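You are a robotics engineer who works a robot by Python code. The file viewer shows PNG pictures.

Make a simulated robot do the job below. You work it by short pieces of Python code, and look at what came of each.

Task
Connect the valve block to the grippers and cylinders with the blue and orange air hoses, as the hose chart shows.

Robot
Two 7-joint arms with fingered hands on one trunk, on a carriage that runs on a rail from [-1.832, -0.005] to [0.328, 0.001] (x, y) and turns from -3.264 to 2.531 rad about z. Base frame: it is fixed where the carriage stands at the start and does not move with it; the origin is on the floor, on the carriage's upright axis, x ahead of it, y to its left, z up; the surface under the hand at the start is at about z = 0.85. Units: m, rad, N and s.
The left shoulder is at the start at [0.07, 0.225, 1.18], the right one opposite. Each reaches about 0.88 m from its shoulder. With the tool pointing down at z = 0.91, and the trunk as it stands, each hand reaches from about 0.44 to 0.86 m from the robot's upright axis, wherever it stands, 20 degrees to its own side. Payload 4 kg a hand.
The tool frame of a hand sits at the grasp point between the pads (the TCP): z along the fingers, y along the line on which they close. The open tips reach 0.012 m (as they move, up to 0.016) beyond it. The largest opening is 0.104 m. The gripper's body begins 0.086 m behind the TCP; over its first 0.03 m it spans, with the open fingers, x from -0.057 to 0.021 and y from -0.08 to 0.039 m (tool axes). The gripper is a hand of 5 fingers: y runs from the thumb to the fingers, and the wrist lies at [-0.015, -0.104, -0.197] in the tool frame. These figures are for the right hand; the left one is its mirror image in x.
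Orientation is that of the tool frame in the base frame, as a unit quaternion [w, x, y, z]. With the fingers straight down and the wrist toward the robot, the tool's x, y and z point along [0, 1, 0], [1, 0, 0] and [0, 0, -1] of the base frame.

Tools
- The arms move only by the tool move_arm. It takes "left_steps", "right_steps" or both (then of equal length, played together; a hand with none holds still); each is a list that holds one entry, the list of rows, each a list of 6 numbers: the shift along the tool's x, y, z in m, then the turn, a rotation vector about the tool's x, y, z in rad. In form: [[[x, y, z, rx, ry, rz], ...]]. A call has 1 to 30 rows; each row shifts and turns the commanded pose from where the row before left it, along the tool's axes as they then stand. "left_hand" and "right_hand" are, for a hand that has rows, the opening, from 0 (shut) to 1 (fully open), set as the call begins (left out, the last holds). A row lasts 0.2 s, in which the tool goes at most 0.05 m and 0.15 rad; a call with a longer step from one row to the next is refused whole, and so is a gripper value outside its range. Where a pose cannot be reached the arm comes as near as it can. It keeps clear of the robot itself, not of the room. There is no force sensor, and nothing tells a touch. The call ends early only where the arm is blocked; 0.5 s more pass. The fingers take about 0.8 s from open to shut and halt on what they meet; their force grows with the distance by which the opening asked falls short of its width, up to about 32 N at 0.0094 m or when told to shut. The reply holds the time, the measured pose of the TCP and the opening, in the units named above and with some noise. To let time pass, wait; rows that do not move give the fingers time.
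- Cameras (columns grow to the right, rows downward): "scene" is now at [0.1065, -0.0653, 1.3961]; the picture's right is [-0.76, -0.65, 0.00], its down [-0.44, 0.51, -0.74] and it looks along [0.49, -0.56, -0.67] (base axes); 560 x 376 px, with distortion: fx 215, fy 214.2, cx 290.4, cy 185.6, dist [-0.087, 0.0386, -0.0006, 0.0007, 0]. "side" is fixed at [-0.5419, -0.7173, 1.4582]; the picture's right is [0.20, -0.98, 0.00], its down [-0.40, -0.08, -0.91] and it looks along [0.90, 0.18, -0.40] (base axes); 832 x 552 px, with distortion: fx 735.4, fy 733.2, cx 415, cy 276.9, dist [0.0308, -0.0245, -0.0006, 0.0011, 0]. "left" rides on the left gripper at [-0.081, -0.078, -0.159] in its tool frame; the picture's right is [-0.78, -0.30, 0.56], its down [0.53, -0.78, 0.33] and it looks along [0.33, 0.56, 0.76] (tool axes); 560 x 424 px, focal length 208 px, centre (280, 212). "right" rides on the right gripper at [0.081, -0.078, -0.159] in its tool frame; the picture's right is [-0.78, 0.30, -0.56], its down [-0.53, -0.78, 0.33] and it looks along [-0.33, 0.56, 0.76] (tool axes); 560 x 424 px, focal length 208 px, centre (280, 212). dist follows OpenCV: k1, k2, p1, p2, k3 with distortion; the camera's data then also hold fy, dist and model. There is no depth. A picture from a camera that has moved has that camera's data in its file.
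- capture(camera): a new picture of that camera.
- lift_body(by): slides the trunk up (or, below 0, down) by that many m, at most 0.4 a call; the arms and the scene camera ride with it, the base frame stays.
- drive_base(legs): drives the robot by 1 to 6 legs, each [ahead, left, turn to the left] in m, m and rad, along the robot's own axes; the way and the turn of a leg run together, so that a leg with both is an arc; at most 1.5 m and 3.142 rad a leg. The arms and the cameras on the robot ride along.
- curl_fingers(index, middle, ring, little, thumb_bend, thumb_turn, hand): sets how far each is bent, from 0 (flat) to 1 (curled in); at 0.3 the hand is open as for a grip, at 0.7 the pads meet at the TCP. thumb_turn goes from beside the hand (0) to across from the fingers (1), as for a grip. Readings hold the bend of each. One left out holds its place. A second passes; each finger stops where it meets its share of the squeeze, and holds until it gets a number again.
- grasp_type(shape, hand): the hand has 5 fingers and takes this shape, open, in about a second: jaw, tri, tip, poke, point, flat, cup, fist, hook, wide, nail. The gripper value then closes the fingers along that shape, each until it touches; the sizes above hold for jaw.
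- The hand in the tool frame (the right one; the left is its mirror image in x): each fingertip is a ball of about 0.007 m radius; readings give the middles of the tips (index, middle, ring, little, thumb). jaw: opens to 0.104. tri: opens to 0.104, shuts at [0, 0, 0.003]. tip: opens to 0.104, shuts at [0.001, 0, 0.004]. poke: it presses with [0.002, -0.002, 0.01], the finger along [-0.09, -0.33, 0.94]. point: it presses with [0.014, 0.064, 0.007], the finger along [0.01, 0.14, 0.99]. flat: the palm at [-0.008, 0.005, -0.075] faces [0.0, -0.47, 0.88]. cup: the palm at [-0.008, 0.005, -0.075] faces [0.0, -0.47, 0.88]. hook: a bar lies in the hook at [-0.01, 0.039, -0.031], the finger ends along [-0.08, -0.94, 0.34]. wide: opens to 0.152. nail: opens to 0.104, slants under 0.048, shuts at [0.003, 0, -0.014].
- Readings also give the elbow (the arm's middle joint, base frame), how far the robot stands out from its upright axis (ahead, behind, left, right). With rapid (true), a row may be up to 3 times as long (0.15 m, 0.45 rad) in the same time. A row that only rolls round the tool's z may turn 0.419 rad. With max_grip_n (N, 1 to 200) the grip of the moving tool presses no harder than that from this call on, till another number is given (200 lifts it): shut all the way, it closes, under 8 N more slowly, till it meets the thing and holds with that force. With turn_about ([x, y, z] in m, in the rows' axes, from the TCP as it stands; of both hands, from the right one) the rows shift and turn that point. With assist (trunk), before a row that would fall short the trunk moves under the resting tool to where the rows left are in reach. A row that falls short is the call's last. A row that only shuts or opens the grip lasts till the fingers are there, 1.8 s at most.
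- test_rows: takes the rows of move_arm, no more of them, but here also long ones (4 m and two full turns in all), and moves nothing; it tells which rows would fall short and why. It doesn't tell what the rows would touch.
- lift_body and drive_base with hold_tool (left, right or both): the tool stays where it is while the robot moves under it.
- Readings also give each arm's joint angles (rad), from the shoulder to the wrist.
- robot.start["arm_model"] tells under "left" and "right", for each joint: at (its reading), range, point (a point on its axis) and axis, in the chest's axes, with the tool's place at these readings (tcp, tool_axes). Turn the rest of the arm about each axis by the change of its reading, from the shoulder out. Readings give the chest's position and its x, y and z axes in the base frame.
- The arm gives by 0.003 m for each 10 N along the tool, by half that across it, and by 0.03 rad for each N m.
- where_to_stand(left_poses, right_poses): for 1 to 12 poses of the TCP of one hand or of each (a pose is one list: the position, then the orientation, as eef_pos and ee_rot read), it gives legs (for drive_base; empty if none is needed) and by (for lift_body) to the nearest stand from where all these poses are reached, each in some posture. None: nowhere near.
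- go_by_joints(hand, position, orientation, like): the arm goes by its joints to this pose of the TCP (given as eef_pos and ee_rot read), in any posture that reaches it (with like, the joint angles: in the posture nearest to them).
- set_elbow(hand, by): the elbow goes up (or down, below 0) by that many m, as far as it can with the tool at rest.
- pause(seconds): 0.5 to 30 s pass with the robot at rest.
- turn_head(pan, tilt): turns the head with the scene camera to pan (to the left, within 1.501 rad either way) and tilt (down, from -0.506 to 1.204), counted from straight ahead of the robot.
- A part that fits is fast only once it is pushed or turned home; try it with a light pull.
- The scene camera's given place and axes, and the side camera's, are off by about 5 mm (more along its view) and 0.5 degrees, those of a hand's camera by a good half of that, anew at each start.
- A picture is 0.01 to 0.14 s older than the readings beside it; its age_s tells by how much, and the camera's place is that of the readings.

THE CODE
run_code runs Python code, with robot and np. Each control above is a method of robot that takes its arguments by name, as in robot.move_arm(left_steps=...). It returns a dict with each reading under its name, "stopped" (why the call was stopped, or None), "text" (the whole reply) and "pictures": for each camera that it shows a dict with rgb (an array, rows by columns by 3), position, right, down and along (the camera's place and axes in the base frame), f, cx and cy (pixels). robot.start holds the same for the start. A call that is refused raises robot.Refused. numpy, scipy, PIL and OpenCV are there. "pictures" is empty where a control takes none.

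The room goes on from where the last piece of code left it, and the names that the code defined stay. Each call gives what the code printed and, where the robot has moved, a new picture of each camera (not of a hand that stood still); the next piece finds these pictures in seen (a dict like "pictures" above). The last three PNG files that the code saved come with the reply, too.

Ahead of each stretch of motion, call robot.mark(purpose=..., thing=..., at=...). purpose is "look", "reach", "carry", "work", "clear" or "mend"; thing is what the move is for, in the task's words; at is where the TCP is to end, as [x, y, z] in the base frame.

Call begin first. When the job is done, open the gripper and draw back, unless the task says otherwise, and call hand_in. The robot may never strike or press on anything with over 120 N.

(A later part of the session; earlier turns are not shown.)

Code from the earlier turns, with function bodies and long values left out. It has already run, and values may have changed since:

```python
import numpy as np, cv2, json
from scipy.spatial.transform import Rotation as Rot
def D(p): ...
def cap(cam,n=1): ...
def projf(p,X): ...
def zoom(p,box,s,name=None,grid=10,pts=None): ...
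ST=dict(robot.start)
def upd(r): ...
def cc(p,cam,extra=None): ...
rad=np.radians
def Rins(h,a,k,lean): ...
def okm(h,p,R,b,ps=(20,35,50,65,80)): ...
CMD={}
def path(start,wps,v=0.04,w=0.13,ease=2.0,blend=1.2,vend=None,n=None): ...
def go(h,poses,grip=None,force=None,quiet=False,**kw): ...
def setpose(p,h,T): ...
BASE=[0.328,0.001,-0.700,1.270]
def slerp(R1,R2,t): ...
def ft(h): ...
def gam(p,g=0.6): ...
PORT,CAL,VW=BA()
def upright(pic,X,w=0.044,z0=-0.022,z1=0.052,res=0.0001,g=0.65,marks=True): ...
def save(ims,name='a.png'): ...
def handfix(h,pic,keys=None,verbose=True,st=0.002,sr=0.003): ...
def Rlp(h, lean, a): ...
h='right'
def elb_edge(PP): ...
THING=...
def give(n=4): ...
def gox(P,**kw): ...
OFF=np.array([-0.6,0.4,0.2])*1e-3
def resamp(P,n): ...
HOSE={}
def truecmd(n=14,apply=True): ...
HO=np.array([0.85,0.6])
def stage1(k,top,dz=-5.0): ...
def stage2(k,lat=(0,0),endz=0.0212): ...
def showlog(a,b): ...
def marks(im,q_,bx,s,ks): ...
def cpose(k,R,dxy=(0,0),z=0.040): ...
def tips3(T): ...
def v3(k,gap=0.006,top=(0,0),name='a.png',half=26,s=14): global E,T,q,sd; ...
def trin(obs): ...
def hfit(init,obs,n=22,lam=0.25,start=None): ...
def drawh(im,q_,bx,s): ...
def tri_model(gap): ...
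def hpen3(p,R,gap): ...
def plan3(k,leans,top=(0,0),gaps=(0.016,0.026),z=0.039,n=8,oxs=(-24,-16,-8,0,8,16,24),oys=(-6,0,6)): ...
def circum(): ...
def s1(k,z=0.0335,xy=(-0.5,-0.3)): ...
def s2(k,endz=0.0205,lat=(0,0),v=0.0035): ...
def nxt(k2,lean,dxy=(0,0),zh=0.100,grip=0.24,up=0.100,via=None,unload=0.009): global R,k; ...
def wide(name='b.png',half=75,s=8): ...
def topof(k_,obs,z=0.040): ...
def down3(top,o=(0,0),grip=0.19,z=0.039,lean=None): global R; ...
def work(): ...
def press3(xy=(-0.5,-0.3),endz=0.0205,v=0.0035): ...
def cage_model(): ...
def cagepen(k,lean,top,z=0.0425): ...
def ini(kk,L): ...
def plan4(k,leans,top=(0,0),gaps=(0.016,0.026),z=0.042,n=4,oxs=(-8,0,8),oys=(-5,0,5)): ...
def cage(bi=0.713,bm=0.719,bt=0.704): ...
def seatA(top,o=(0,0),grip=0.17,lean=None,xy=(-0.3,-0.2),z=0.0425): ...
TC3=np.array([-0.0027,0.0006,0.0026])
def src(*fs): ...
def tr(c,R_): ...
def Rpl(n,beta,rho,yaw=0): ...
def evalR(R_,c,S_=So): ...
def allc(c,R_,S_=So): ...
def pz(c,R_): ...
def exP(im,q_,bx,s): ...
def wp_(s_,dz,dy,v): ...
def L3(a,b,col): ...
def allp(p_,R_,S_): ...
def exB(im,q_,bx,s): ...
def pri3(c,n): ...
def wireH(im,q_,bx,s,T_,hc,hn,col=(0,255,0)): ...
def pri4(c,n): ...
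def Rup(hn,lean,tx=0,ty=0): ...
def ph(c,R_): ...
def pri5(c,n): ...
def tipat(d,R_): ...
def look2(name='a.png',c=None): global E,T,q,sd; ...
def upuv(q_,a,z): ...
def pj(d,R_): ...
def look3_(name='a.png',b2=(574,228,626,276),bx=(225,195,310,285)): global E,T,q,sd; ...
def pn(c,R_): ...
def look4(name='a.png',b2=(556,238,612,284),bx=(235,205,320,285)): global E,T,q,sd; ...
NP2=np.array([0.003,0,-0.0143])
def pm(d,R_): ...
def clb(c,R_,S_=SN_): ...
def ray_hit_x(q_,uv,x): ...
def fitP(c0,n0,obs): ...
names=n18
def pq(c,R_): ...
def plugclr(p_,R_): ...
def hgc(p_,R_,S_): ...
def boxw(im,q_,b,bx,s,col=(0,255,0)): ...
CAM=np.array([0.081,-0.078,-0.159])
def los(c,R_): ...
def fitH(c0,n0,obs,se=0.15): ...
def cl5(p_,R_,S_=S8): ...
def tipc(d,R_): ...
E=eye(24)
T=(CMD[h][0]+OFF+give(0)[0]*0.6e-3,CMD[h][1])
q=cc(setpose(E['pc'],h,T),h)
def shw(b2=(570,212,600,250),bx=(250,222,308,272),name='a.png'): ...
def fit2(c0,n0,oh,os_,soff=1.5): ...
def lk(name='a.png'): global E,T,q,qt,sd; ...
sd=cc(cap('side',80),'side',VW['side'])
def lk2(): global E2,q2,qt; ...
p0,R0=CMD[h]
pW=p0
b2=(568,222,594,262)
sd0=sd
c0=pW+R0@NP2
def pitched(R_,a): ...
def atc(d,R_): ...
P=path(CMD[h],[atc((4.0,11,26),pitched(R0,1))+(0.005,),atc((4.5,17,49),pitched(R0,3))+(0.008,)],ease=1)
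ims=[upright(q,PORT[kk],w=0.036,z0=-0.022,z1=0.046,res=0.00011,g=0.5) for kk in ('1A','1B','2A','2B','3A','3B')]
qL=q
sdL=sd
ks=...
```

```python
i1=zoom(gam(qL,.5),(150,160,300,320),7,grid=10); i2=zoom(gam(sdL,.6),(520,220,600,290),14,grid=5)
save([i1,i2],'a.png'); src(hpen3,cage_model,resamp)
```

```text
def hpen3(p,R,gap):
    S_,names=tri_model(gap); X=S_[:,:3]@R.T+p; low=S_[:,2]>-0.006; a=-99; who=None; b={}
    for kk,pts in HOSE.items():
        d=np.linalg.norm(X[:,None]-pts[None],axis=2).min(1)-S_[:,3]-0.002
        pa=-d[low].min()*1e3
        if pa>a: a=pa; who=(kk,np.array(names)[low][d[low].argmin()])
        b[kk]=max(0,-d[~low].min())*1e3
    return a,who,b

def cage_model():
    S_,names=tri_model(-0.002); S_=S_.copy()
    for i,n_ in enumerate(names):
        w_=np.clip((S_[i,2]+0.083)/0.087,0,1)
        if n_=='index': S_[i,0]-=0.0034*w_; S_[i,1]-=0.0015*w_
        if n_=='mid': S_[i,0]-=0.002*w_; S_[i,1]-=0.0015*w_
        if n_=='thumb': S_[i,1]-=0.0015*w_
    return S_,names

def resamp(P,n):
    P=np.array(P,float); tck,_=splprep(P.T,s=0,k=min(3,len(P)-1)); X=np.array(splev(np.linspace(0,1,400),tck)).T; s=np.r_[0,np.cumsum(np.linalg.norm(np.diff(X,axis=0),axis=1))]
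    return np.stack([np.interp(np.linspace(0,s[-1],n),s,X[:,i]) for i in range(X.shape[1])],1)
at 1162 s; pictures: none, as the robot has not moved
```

View /workdir/runs/start0/a.png

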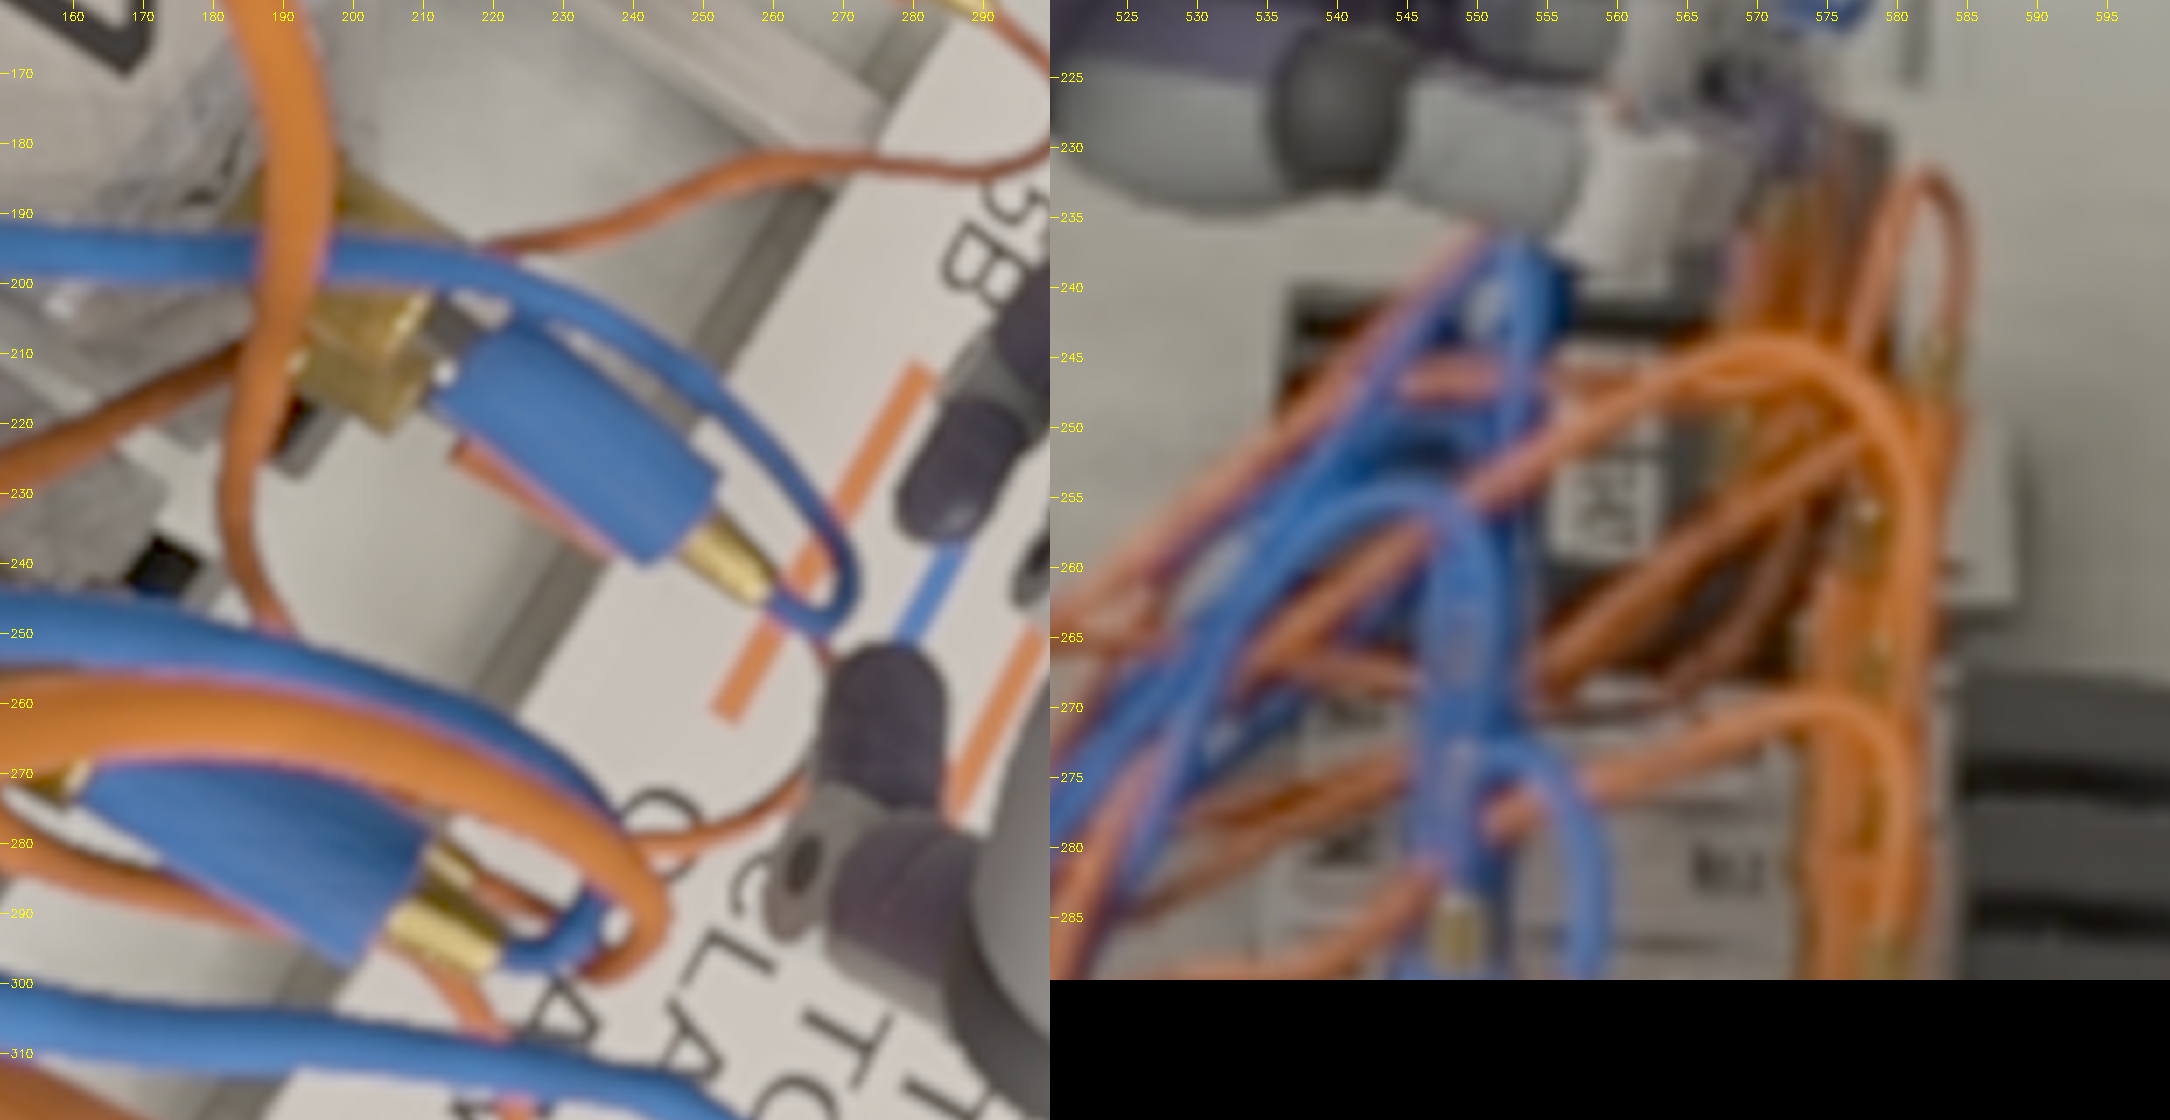

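```python
cur=CMD[h][0]+CMD[h][1]@NP2+OFF; print(cur)
R=Rlp(h,33,0); k='1B'
hov=cpose(k,R,(0,14),0.112)
W=[pq(cur+[0.001,0.002,0.022],slerp(CMD[h][1],R,0.12))+(0.015,),pq((0.762,-0.745,1.035),slerp(CMD[h][1],R,0.55))+(0.02,),(hov,R,0.02)]
P=path(CMD[h],W,w=0.14,ease=1.5)
Sopen,nop=tri_model(0.104); nm_=names; names=nop; print('open tri',cl5(hov,R,Sopen)); names=nm_
print(len(P),min(cl5(*p_)[0] for p_ in P),elb_edge(P))
robot.mark(purpose='reach',thing=THING['1B']+', to press it home',at=[float(x) for x in cpose(k,R,(0,0))])
if gox(P) is not None:
    upd(robot.grasp_type(shape='tri',hand='right')); SHAPE='tri'; ST[h+'_shape']='tri'
    go(h,[CMD[h]]*2,grip=0.19,force=200); truecmd(); ft(h)
    v3(k,0.0073,(2,-9)); wide()
```

```text
[ 0.765  -0.7426  0.9831]
open tri [(45.6, 'chart', 'mid'), (67.3, '1A', 'thumb'), (69.5, '2A', 'thumb'), (85.5, 'G2b', 'index')]
13 (26.0, '1A', 'thumb') 0.09653664105817249
t=1164.5 right at [ 0.7612 -0.7491  1.0322] meas-cmd [ 0.883  -0.3388 -1.4228] [-0.11 -0.03 -0.23] fk-cmd [-0.3 -0.2 -1.3] gap 0.0136 q [1.36, 0.644, 1.552, 1.419, -0.899, -1.25, -0.869] elbow [0.7478, -0.358, 1.1979] chest z 1.25
t=1167.5 right at [ 0.7612 -0.7491  1.0322] meas-cmd [ 0.883  -0.3388 -1.4228] [-0.11 -0.03 -0.01] fk-cmd [-0.8 -0.7 -0.8] gap 0.0173 q [1.36, 0.644, 1.552, 1.421, -0.897, -1.248, -0.871] elbow [0.7478, -0.358, 1.1979] chest z 1.25
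70 resid 0.00039 true-CMD [-0.17 -0.45  0.24] [0.06 0.02 0.03]
 tips idx [ 9.4 15.   3.8] mid [-8.2 17.2  4.3] thumb [  0.  -17.    2.8] bend [0.62, 0.63, 0.95, 0.96, 0.64, 1.0]
 give [ 0.8 -0.5 -1.5] tips [[18.2, 7.8, 110.3], [4.7, -3.6, 109.8], [-7.1, 29.5, 111.3]]
at 1168 s; pictures: scene, right, side, a.png, b.png
```

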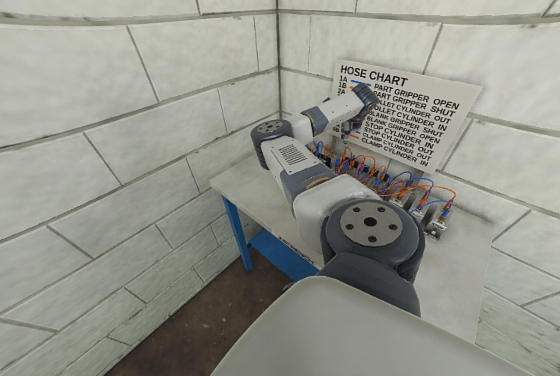

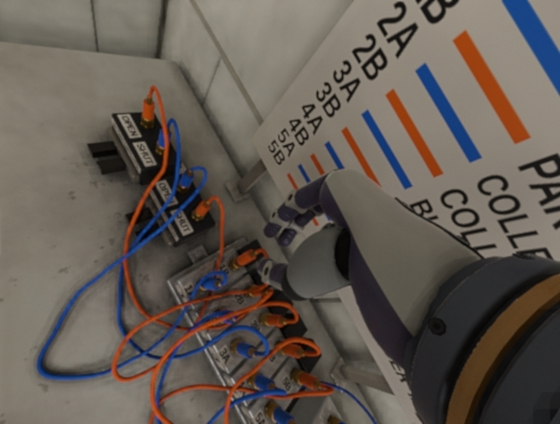

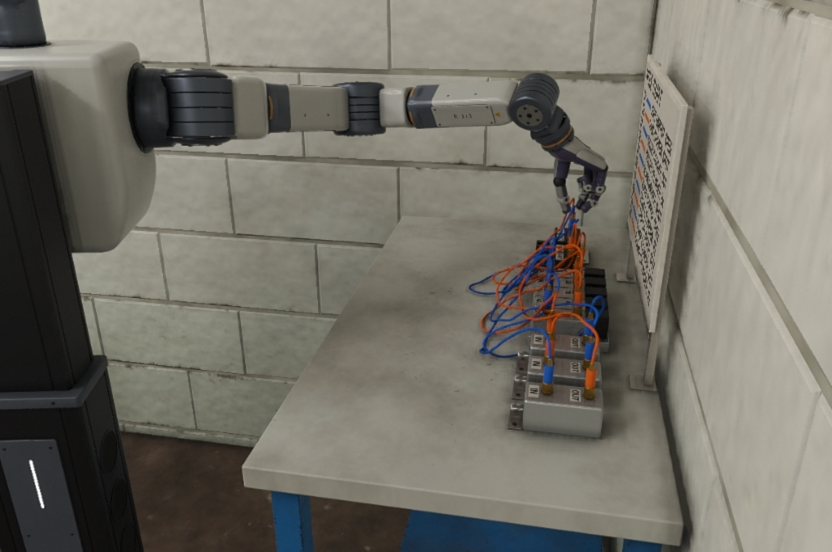

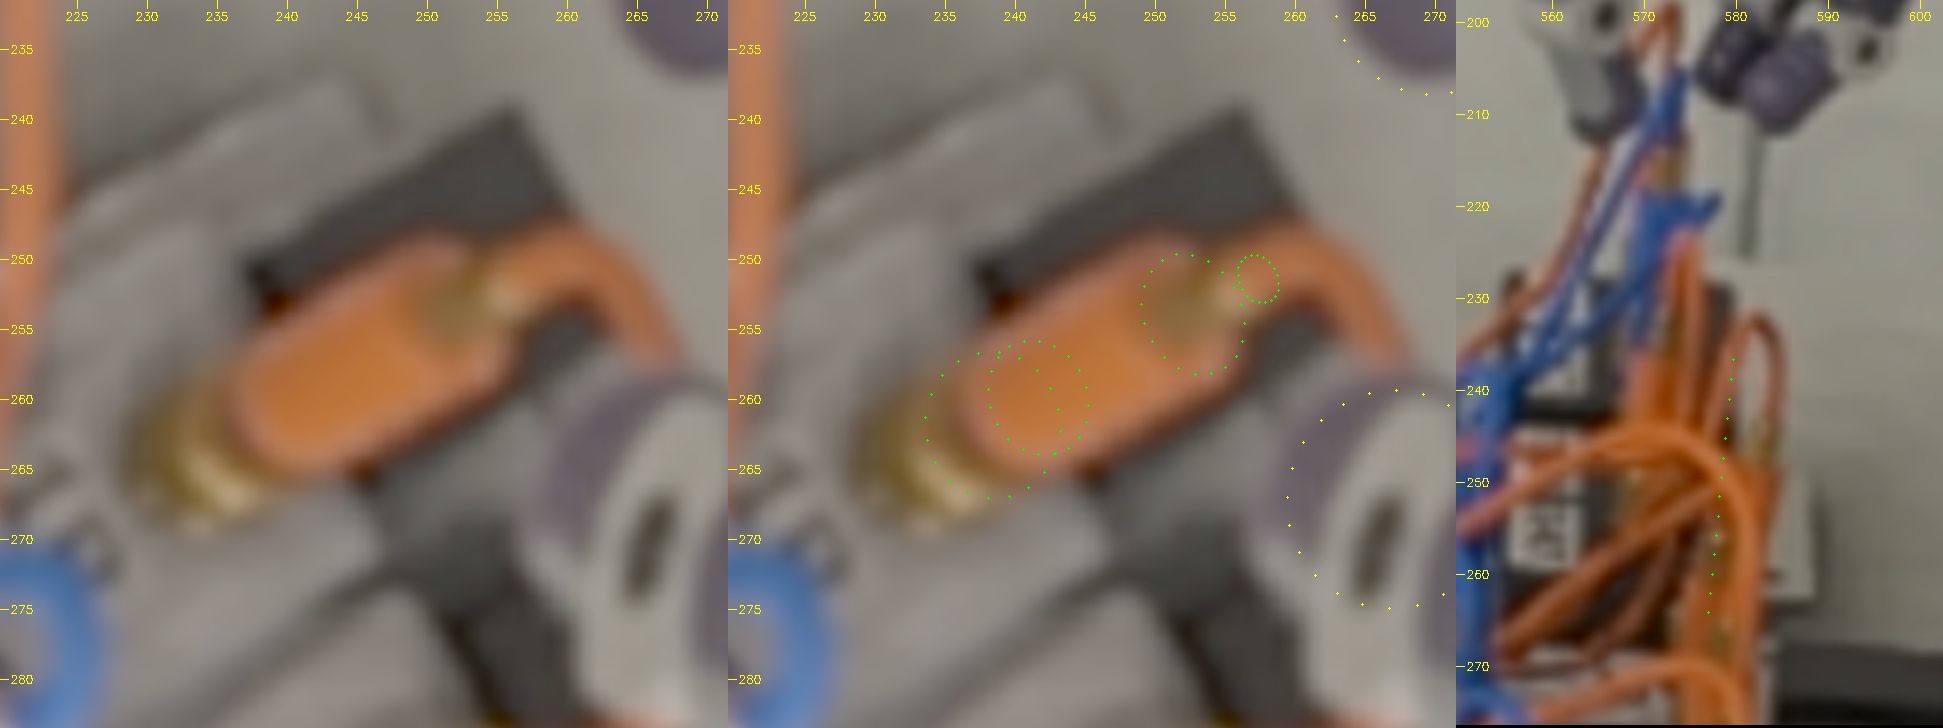

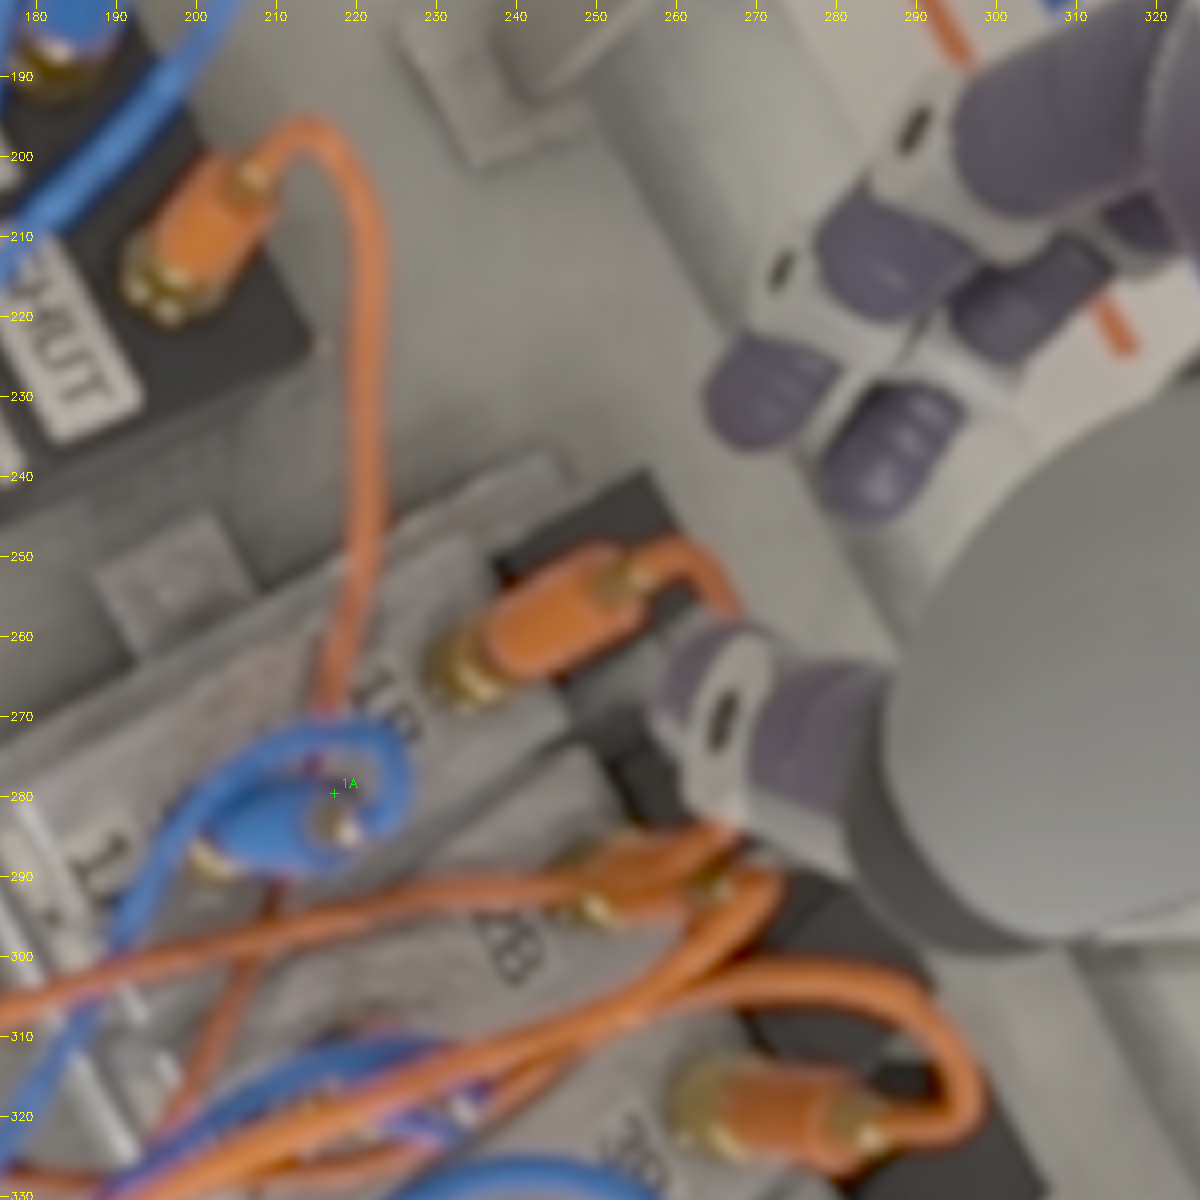

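```python
qH=q; sdH=cc(cap('side',50),'side',VW['side']); TH=T
for kk,uv in (('G2b',(207.3,202.3)),('2B',(264.3,291.3)),('3B',(284.3,322.3))): print(kk,(np.array(uv)-projf(q,PORT[kk]+[0,0,0.0365])[0]).round(1))
try: T1,q1=handfix(h,setpose(E['pc'],h,T),verbose=True)
except Exception as e: print(e)
sdo=np.array([-0.3,0.9])
X,r=trin([(q,np.array([255.5,252.3])),(sdH,np.array([583.4,243.3])-sdo)]); print('1B top',((X-PORT['1B'])*1e3).round(1),r)
X,r=trin([(q,np.array([219,284.5])),(qL,np.array([259.3,243.8]))]); print('1A top',((X-PORT['1A'])*1e3).round(1),r)
pB=PORT['1B']; pA=PORT['1A']
iB=pB+np.array([(2,-9,43),(2,-10,54),(-4,-7,66),(-15,-3,70),(-28,1,62),(-35,5,45),(-35,9,22),(-26,18,6),(-16,45,3),(-12,80,4)])*1e-3
HOSE['1B']=hfit(iB,[(q,[(258,250.5),(261,249.5),(264,251.5),(266.5,256),(266,284.5),(262,287),(256,290),(246,291.5),(232,292.5),(215,296.5),(200,299.5)]),
  (sdH,np.array([(584,240),(584.3,237),(583.3,233.8),(581.7,232.6),(580,234.5),(578.8,238),(577.5,243),(573,255),(570,262),(565,268)])-sdo),
  (qL,[(267,253),(268,262),(264,273),(256,279),(244,279.5),(189,249),(184,240),(183,228),(187,212)])],n=26)
iA=pA+np.array([(-5,0,42),(-5,0,48),(1,2,52),(7,6,45),(10,12,30),(9,20,15),(4,30,2),(-3,45,-10)])*1e-3
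HOSE['1A']=hfit(iA,[(q,[(222,284),(225,280),(224.5,275),(220,272.8),(212,273.8),(204,278),(198,285),(193,293),(190,300)]),
  (qL,[(263,246.5),(267.5,248),(270,243),(266,232),(253,216),(240,206),(222,199),(200,196.5),(170,196)])],n=20)
for kk in ('1B','1A'): print(kk,((HOSE[kk][::4]-PORT[kk])*1e3).round(0).tolist())
bx=(180,235,290,315); i1=zoom(gam(q,.55),bx,9,grid=10); bl=(150,160,300,320); i2=zoom(gam(qL,.5),bl,5,grid=10)
for kk in ('1B','1A'):
    for im,q_,b_,s_ in ((i1,q,bx,9),(i2,qL,bl,5)):
        for a,b in projf(q_,HOSE[kk]): cv2.circle(im,(int(round((a-b_[0]+.5)*s_)),int(round((b-b_[1]+.5)*s_))),1,(0,255,0),-1)
save([i1,i2],'a.png')
```

```text
G2b [-1.3  1.8]
2B [-3.7  2.5]
3B [-1.4  1.6]
setting an array element with a sequence. The requested array has an inhomogeneous shape after 2 dimensions. The detected shape was (2, 3) + inhomogeneous part.
1B top [ 2.5 -7.4 42.6] [[0.8, -0.6], [-0.6, 0.3]]
1A top [-5.6  0.6 41.4] [[0.2, 0.2], [0.2, -0.4]]
 rms px 0.19
 rms px 0.23
1B [[2.0, -9.0, 43.0], [2.0, -8.0, 55.0], [-3.0, -4.0, 65.0], [-14.0, -1.0, 69.0], [-26.0, 2.0, 65.0], [-32.0, 4.0, 54.0], [-37.0, 6.0, 43.0], [-38.0, 10.0, 31.0], [-37.0, 14.0, 20.0], [-34.0, 19.0, 9.0], [-29.0, 26.0, -0.0], [-25.0, 36.0, -5.0], [-20.0, 48.0, -4.0], [-14.0, 58.0, -0.0], [-13.0, 70.0, -0.0]]
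1A [[-6.0, -0.0, 42.0], [-5.0, -3.0, 49.0], [-0.0, -6.0, 49.0], [4.0, -6.0, 44.0], [7.0, -2.0, 38.0], [9.0, 3.0, 34.0], [7.0, 8.0, 29.0], [5.0, 12.0, 24.0], [5.0, 15.0, 17.0], [4.0, 17.0, 10.0], [1.0, 18.0, 5.0], [-5.0, 21.0, 2.0], [-7.0, 27.0, -1.0], [-7.0, 33.0, -4.0], [-11.0, 37.0, -8.0]]
at 1168 s; pictures: a.png
```

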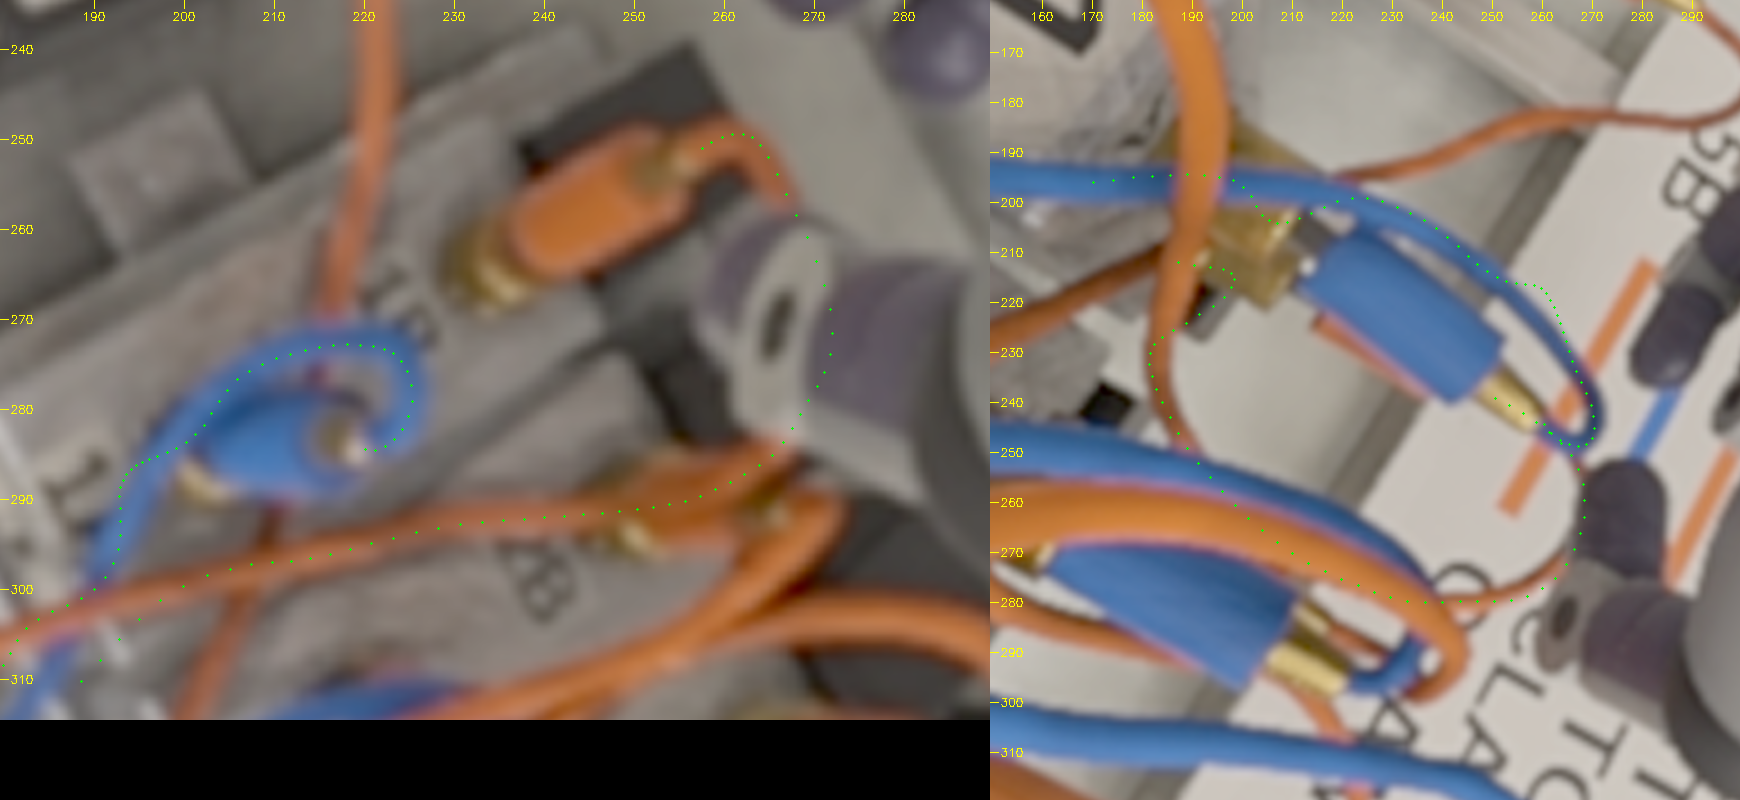

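```python
HOSE_old=dict(HOSE); HOSE={kk:HOSE[kk] for kk in ('1B','1A')}
plan4('1B',range(0,50,5),top=(2,-8),gaps=(0.016,0.022,0.028),n=10,oxs=(-6,-3,0,3,6),oys=(-3,0,3))
S3,n3=tri_model(0.022); names=n3
for L in (10,15,20,25,30):
    R_=Rlp(h,L,0); print(L,cl5(cpose('1B',R_,(2,-8),0.0425),R_,S3)[:3],okm(h,cpose('1B',R_,(0,0),0.02),R_,BASE),cagepen('1B',L,(2,-8)),cagepen('1B',L,(2,-8),0.033))
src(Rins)
```

```text
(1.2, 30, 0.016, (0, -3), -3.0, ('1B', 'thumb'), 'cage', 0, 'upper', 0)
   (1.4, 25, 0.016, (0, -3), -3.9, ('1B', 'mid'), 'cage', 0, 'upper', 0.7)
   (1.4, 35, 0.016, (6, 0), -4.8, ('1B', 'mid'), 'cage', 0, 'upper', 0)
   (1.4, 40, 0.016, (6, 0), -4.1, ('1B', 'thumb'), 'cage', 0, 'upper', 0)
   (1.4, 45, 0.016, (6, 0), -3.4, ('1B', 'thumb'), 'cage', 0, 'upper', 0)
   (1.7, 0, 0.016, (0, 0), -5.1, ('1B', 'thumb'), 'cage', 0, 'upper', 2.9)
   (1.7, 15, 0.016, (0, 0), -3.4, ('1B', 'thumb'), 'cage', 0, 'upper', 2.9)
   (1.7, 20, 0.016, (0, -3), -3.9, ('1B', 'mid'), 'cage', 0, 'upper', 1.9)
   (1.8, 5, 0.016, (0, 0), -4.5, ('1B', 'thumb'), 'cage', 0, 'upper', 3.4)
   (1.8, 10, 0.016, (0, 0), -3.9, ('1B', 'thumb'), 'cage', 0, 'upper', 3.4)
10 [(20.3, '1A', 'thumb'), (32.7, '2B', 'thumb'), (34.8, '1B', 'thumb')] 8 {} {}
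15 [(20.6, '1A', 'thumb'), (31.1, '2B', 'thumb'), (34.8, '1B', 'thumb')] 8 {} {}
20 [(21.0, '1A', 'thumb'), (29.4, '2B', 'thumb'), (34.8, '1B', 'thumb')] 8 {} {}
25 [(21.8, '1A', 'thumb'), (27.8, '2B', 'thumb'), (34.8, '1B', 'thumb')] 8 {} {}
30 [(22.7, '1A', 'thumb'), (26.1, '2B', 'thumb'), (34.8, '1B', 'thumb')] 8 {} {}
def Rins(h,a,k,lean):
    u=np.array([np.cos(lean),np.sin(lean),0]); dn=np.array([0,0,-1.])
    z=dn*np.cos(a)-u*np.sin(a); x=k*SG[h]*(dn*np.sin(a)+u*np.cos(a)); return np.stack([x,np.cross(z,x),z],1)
at 1168 s; pictures: none, as the robot has not moved
```

```python
top=(1.8,-7.0)
down3(top,o=(0,-2),grip=0.19,z=0.0425,lean=27)
v3(k,0.0073,(2,-8.5))
```

```text
give [ 0.9 -0.5 -0.1] tips [[20.3, -17.5, 41.5], [4.4, -24.9, 40.7], [-3.8, 9.3, 42.2]]
at 1170 s; pictures: scene, right, side, a.png
```

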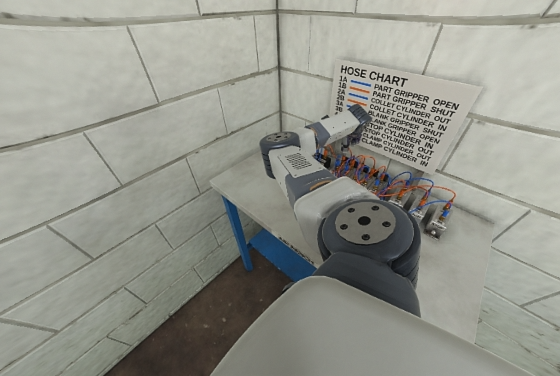

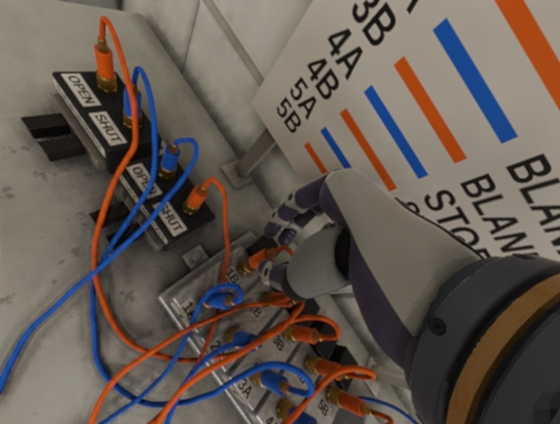

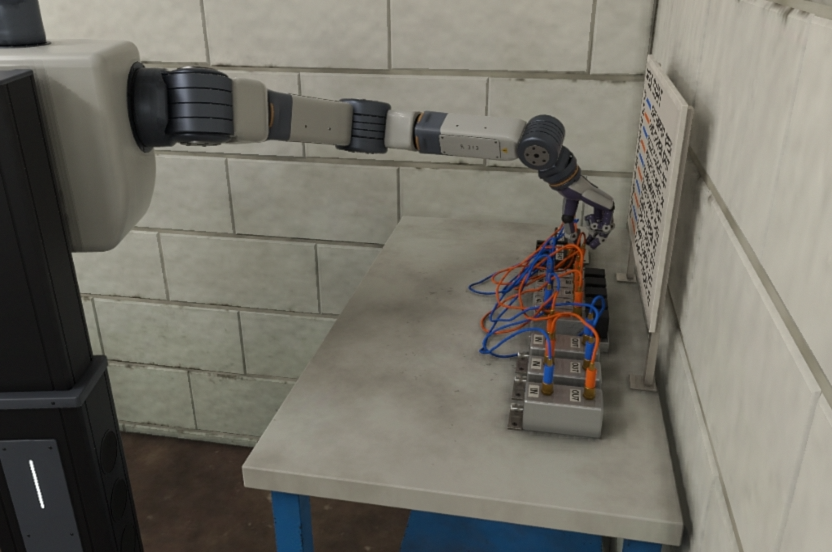

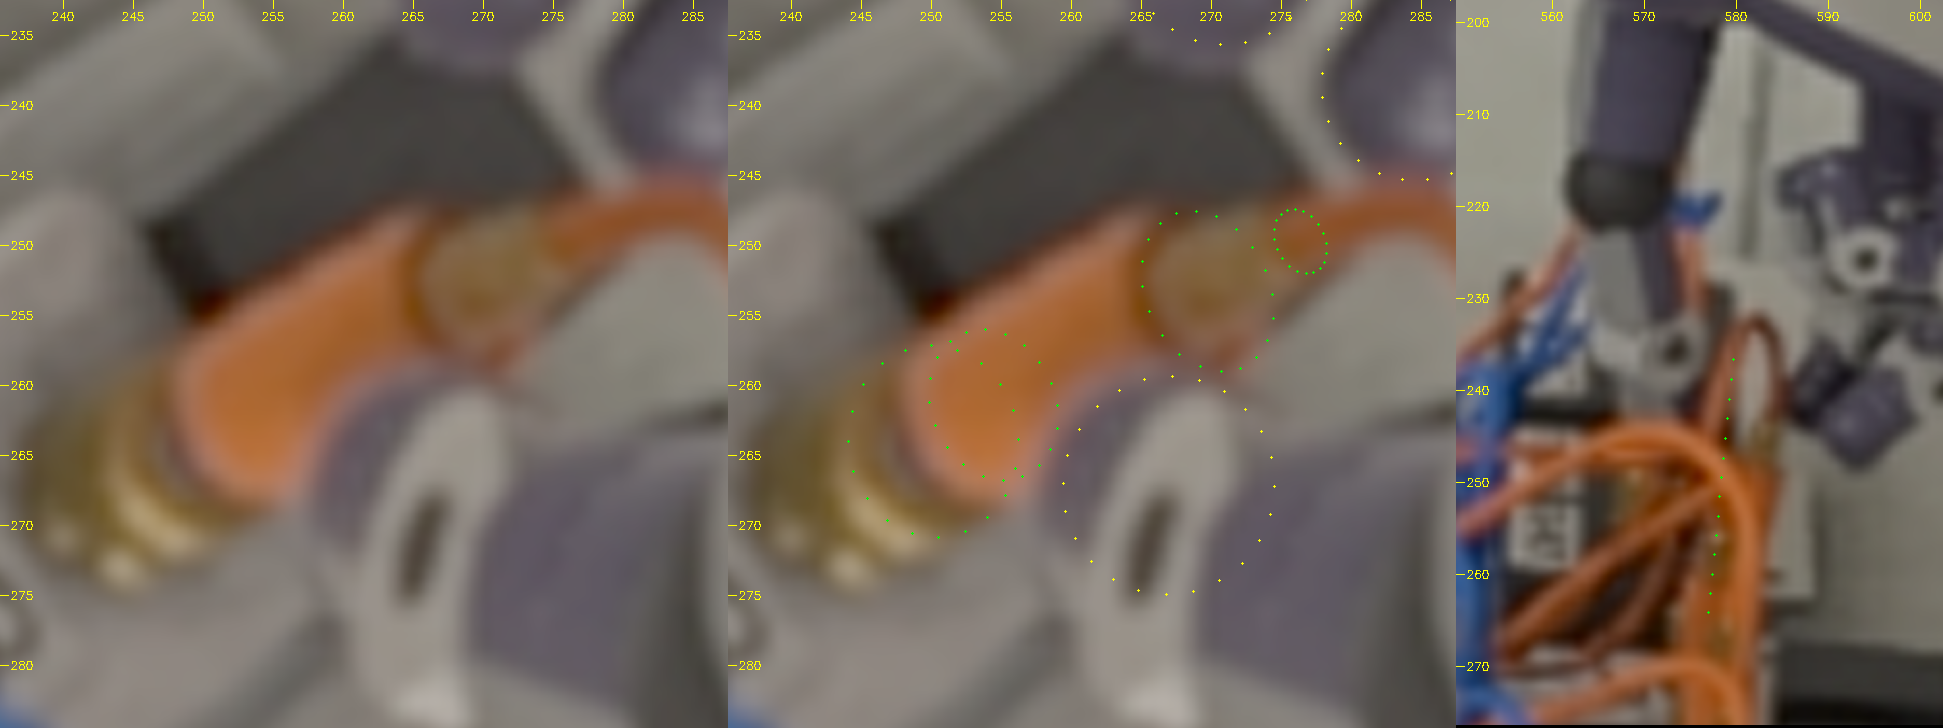

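```python
work(); c=cage()
f=np.array(ST[h+'_fingertips'])[0,:2]*1e3
v3(k,0.0073,(2,-7.5),name='b.png')
if np.linalg.norm(f-c)>10.3: print('cage wide')
else:
    xy=(-0.5,-0.2)
    s1(k,z=0.0345,xy=xy); v3(k,0.0073,(0,0)); c=circum(); e=R[:2,:2]@(c-TC3[:2]*1e3)+give(0)[0][:2]*0.5+np.array(xy)+HO*0.5; print(' cage off axis',e.round(1))
```

```text
tips idx [6.4 5.3 3.1] mid [-11.6   6.1   3.1] thumb [ 0.5 -7.2  2.5] bend [0.71, 0.71, 0.95, 0.96, 0.71, 1.0]
 cage centre [-2.8  2. ] R 9.7 z [3.1 3.1 2.5]
 give [ 1.5  0.  -0.3] tips [[12.3, -7.4, 41.9], [-3.4, -16.3, 41.9], [1.4, 1.1, 42.5]]
 tips idx [7.2 2.5 0.8] mid [-11.2   3.5   1.2] thumb [-0.7 -8.7  2.7] bend [0.72, 0.72, 0.95, 0.96, 0.69, 1.0]
 cage centre [-2.1  0.7] R 9.5 z [0.8 1.2 2.7]
 tips z 37.7  ~11 N
 give [ 0.2 -0.2  3.2] tips [[9.3, 2.5, 39.5], [-6.7, -6.7, 39.1], [-2.9, 8.9, 37.6]]
 cage centre [-2.1  0.7] R 9.5 z [0.8 1.2 2.7]
 cage off axis [0.6 0.2]
at 1173 s; pictures: scene, right, side, b.png, a.png
```

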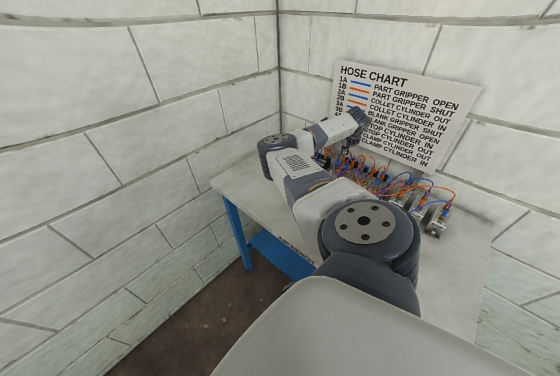

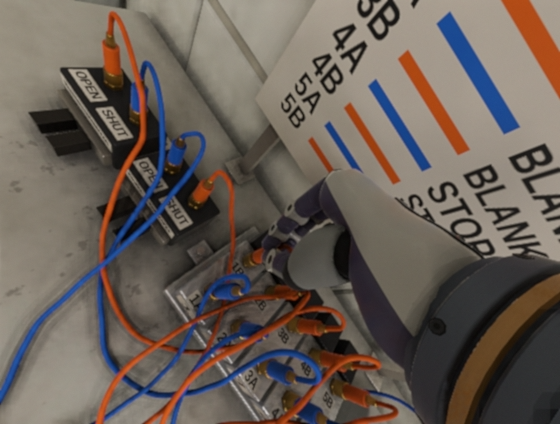

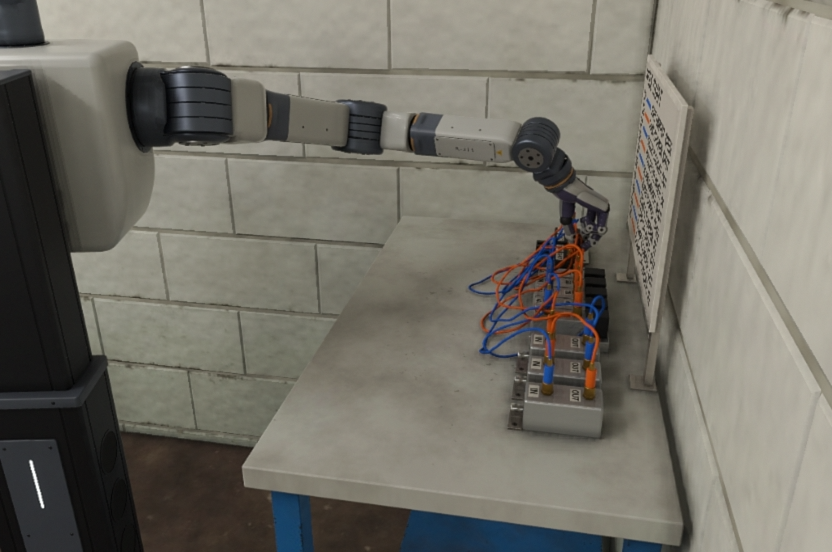

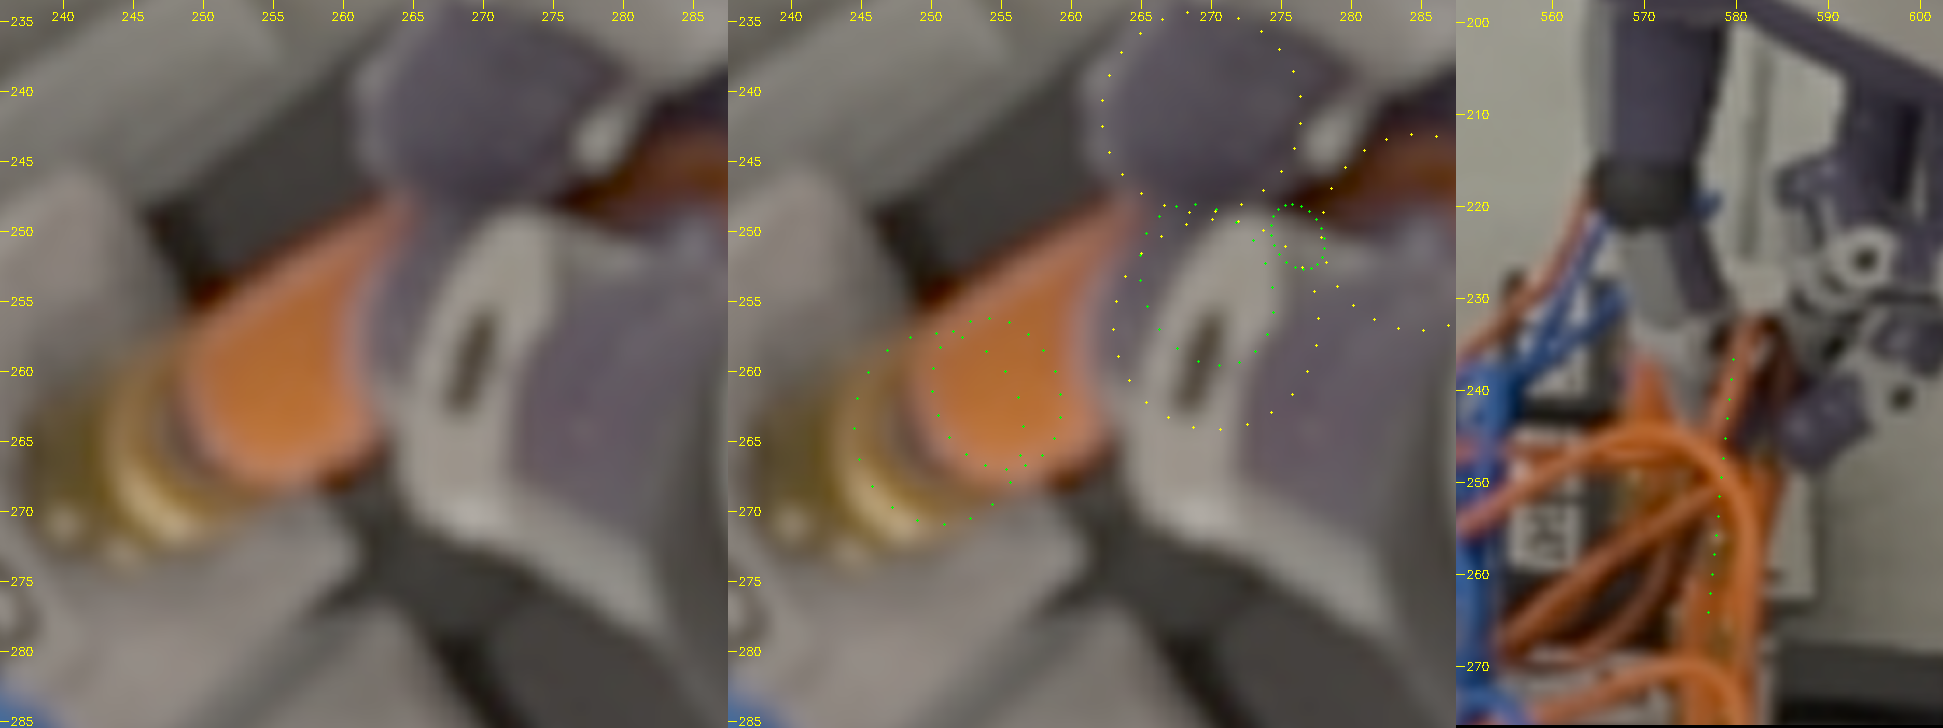

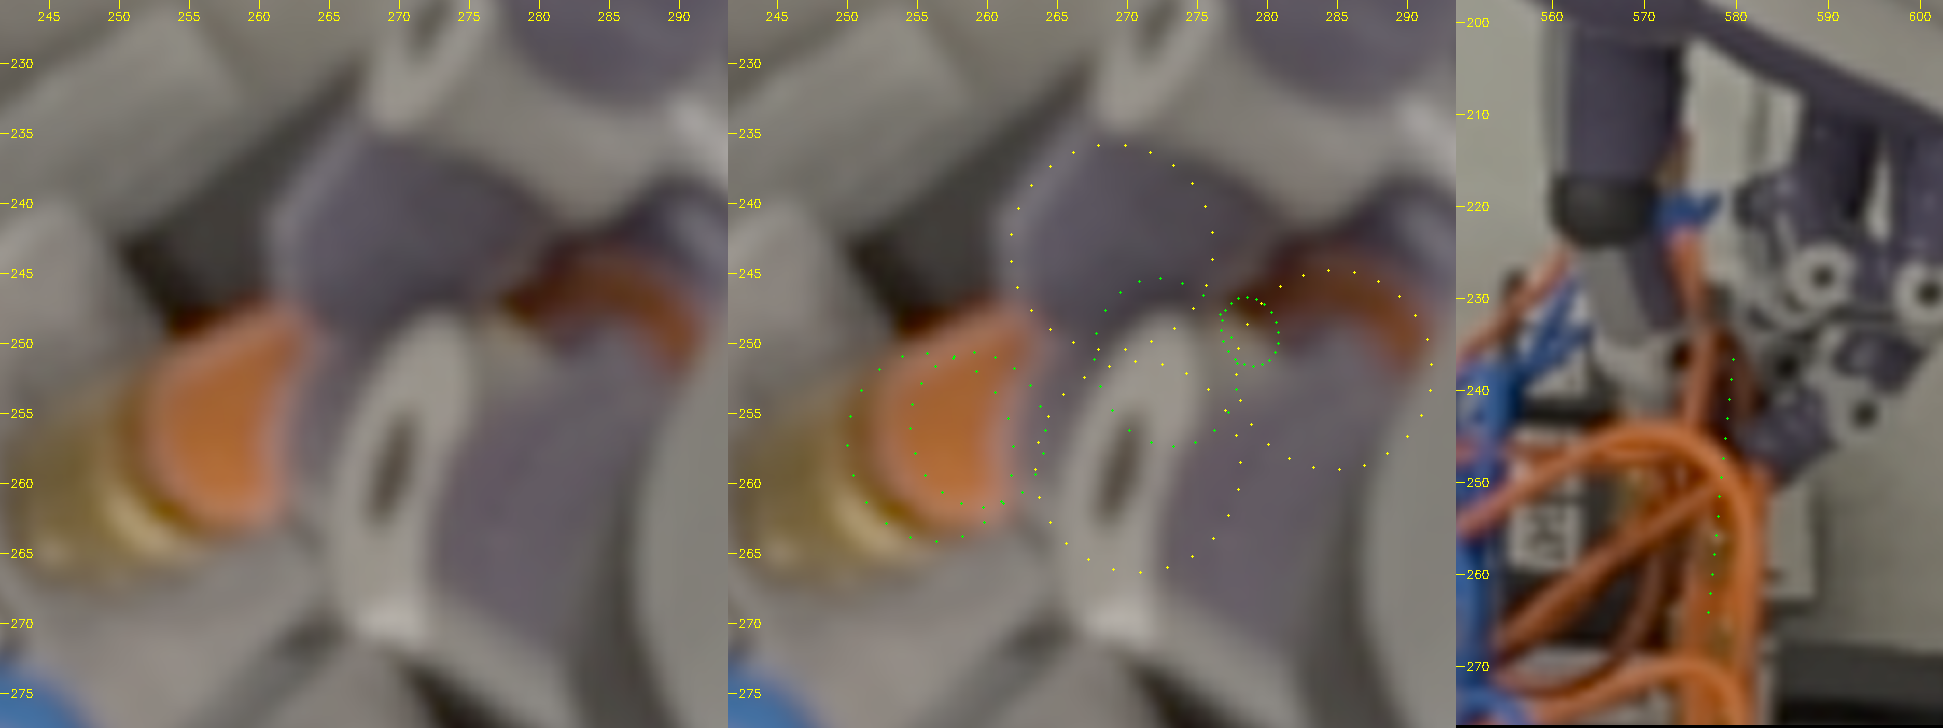

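```python
s2(k,lat=(-0.6,-0.2),v=0.004,endz=0.0205)
v3(k,0.0,(0,0))
```

```text
tips idx [5.7 1.7 2.3] mid [-11.3   9.3   4.6] thumb [ -1.9 -12.9   4.3] bend [0.72, 0.68, 0.95, 0.96, 0.7, 1.0]
 cage centre [-5.9 -1.5] R 12.1 z [2.3 4.6 4.3]
 tips z 19.9  ~-2 N
 give [ 2.5  0.1 -0.6] tips [[8.1, 2.5, 20.5], [-3.6, -12.0, 18.2], [-5.3, 12.0, 18.5]]
at 1175 s; pictures: scene, right, side, a.png
```

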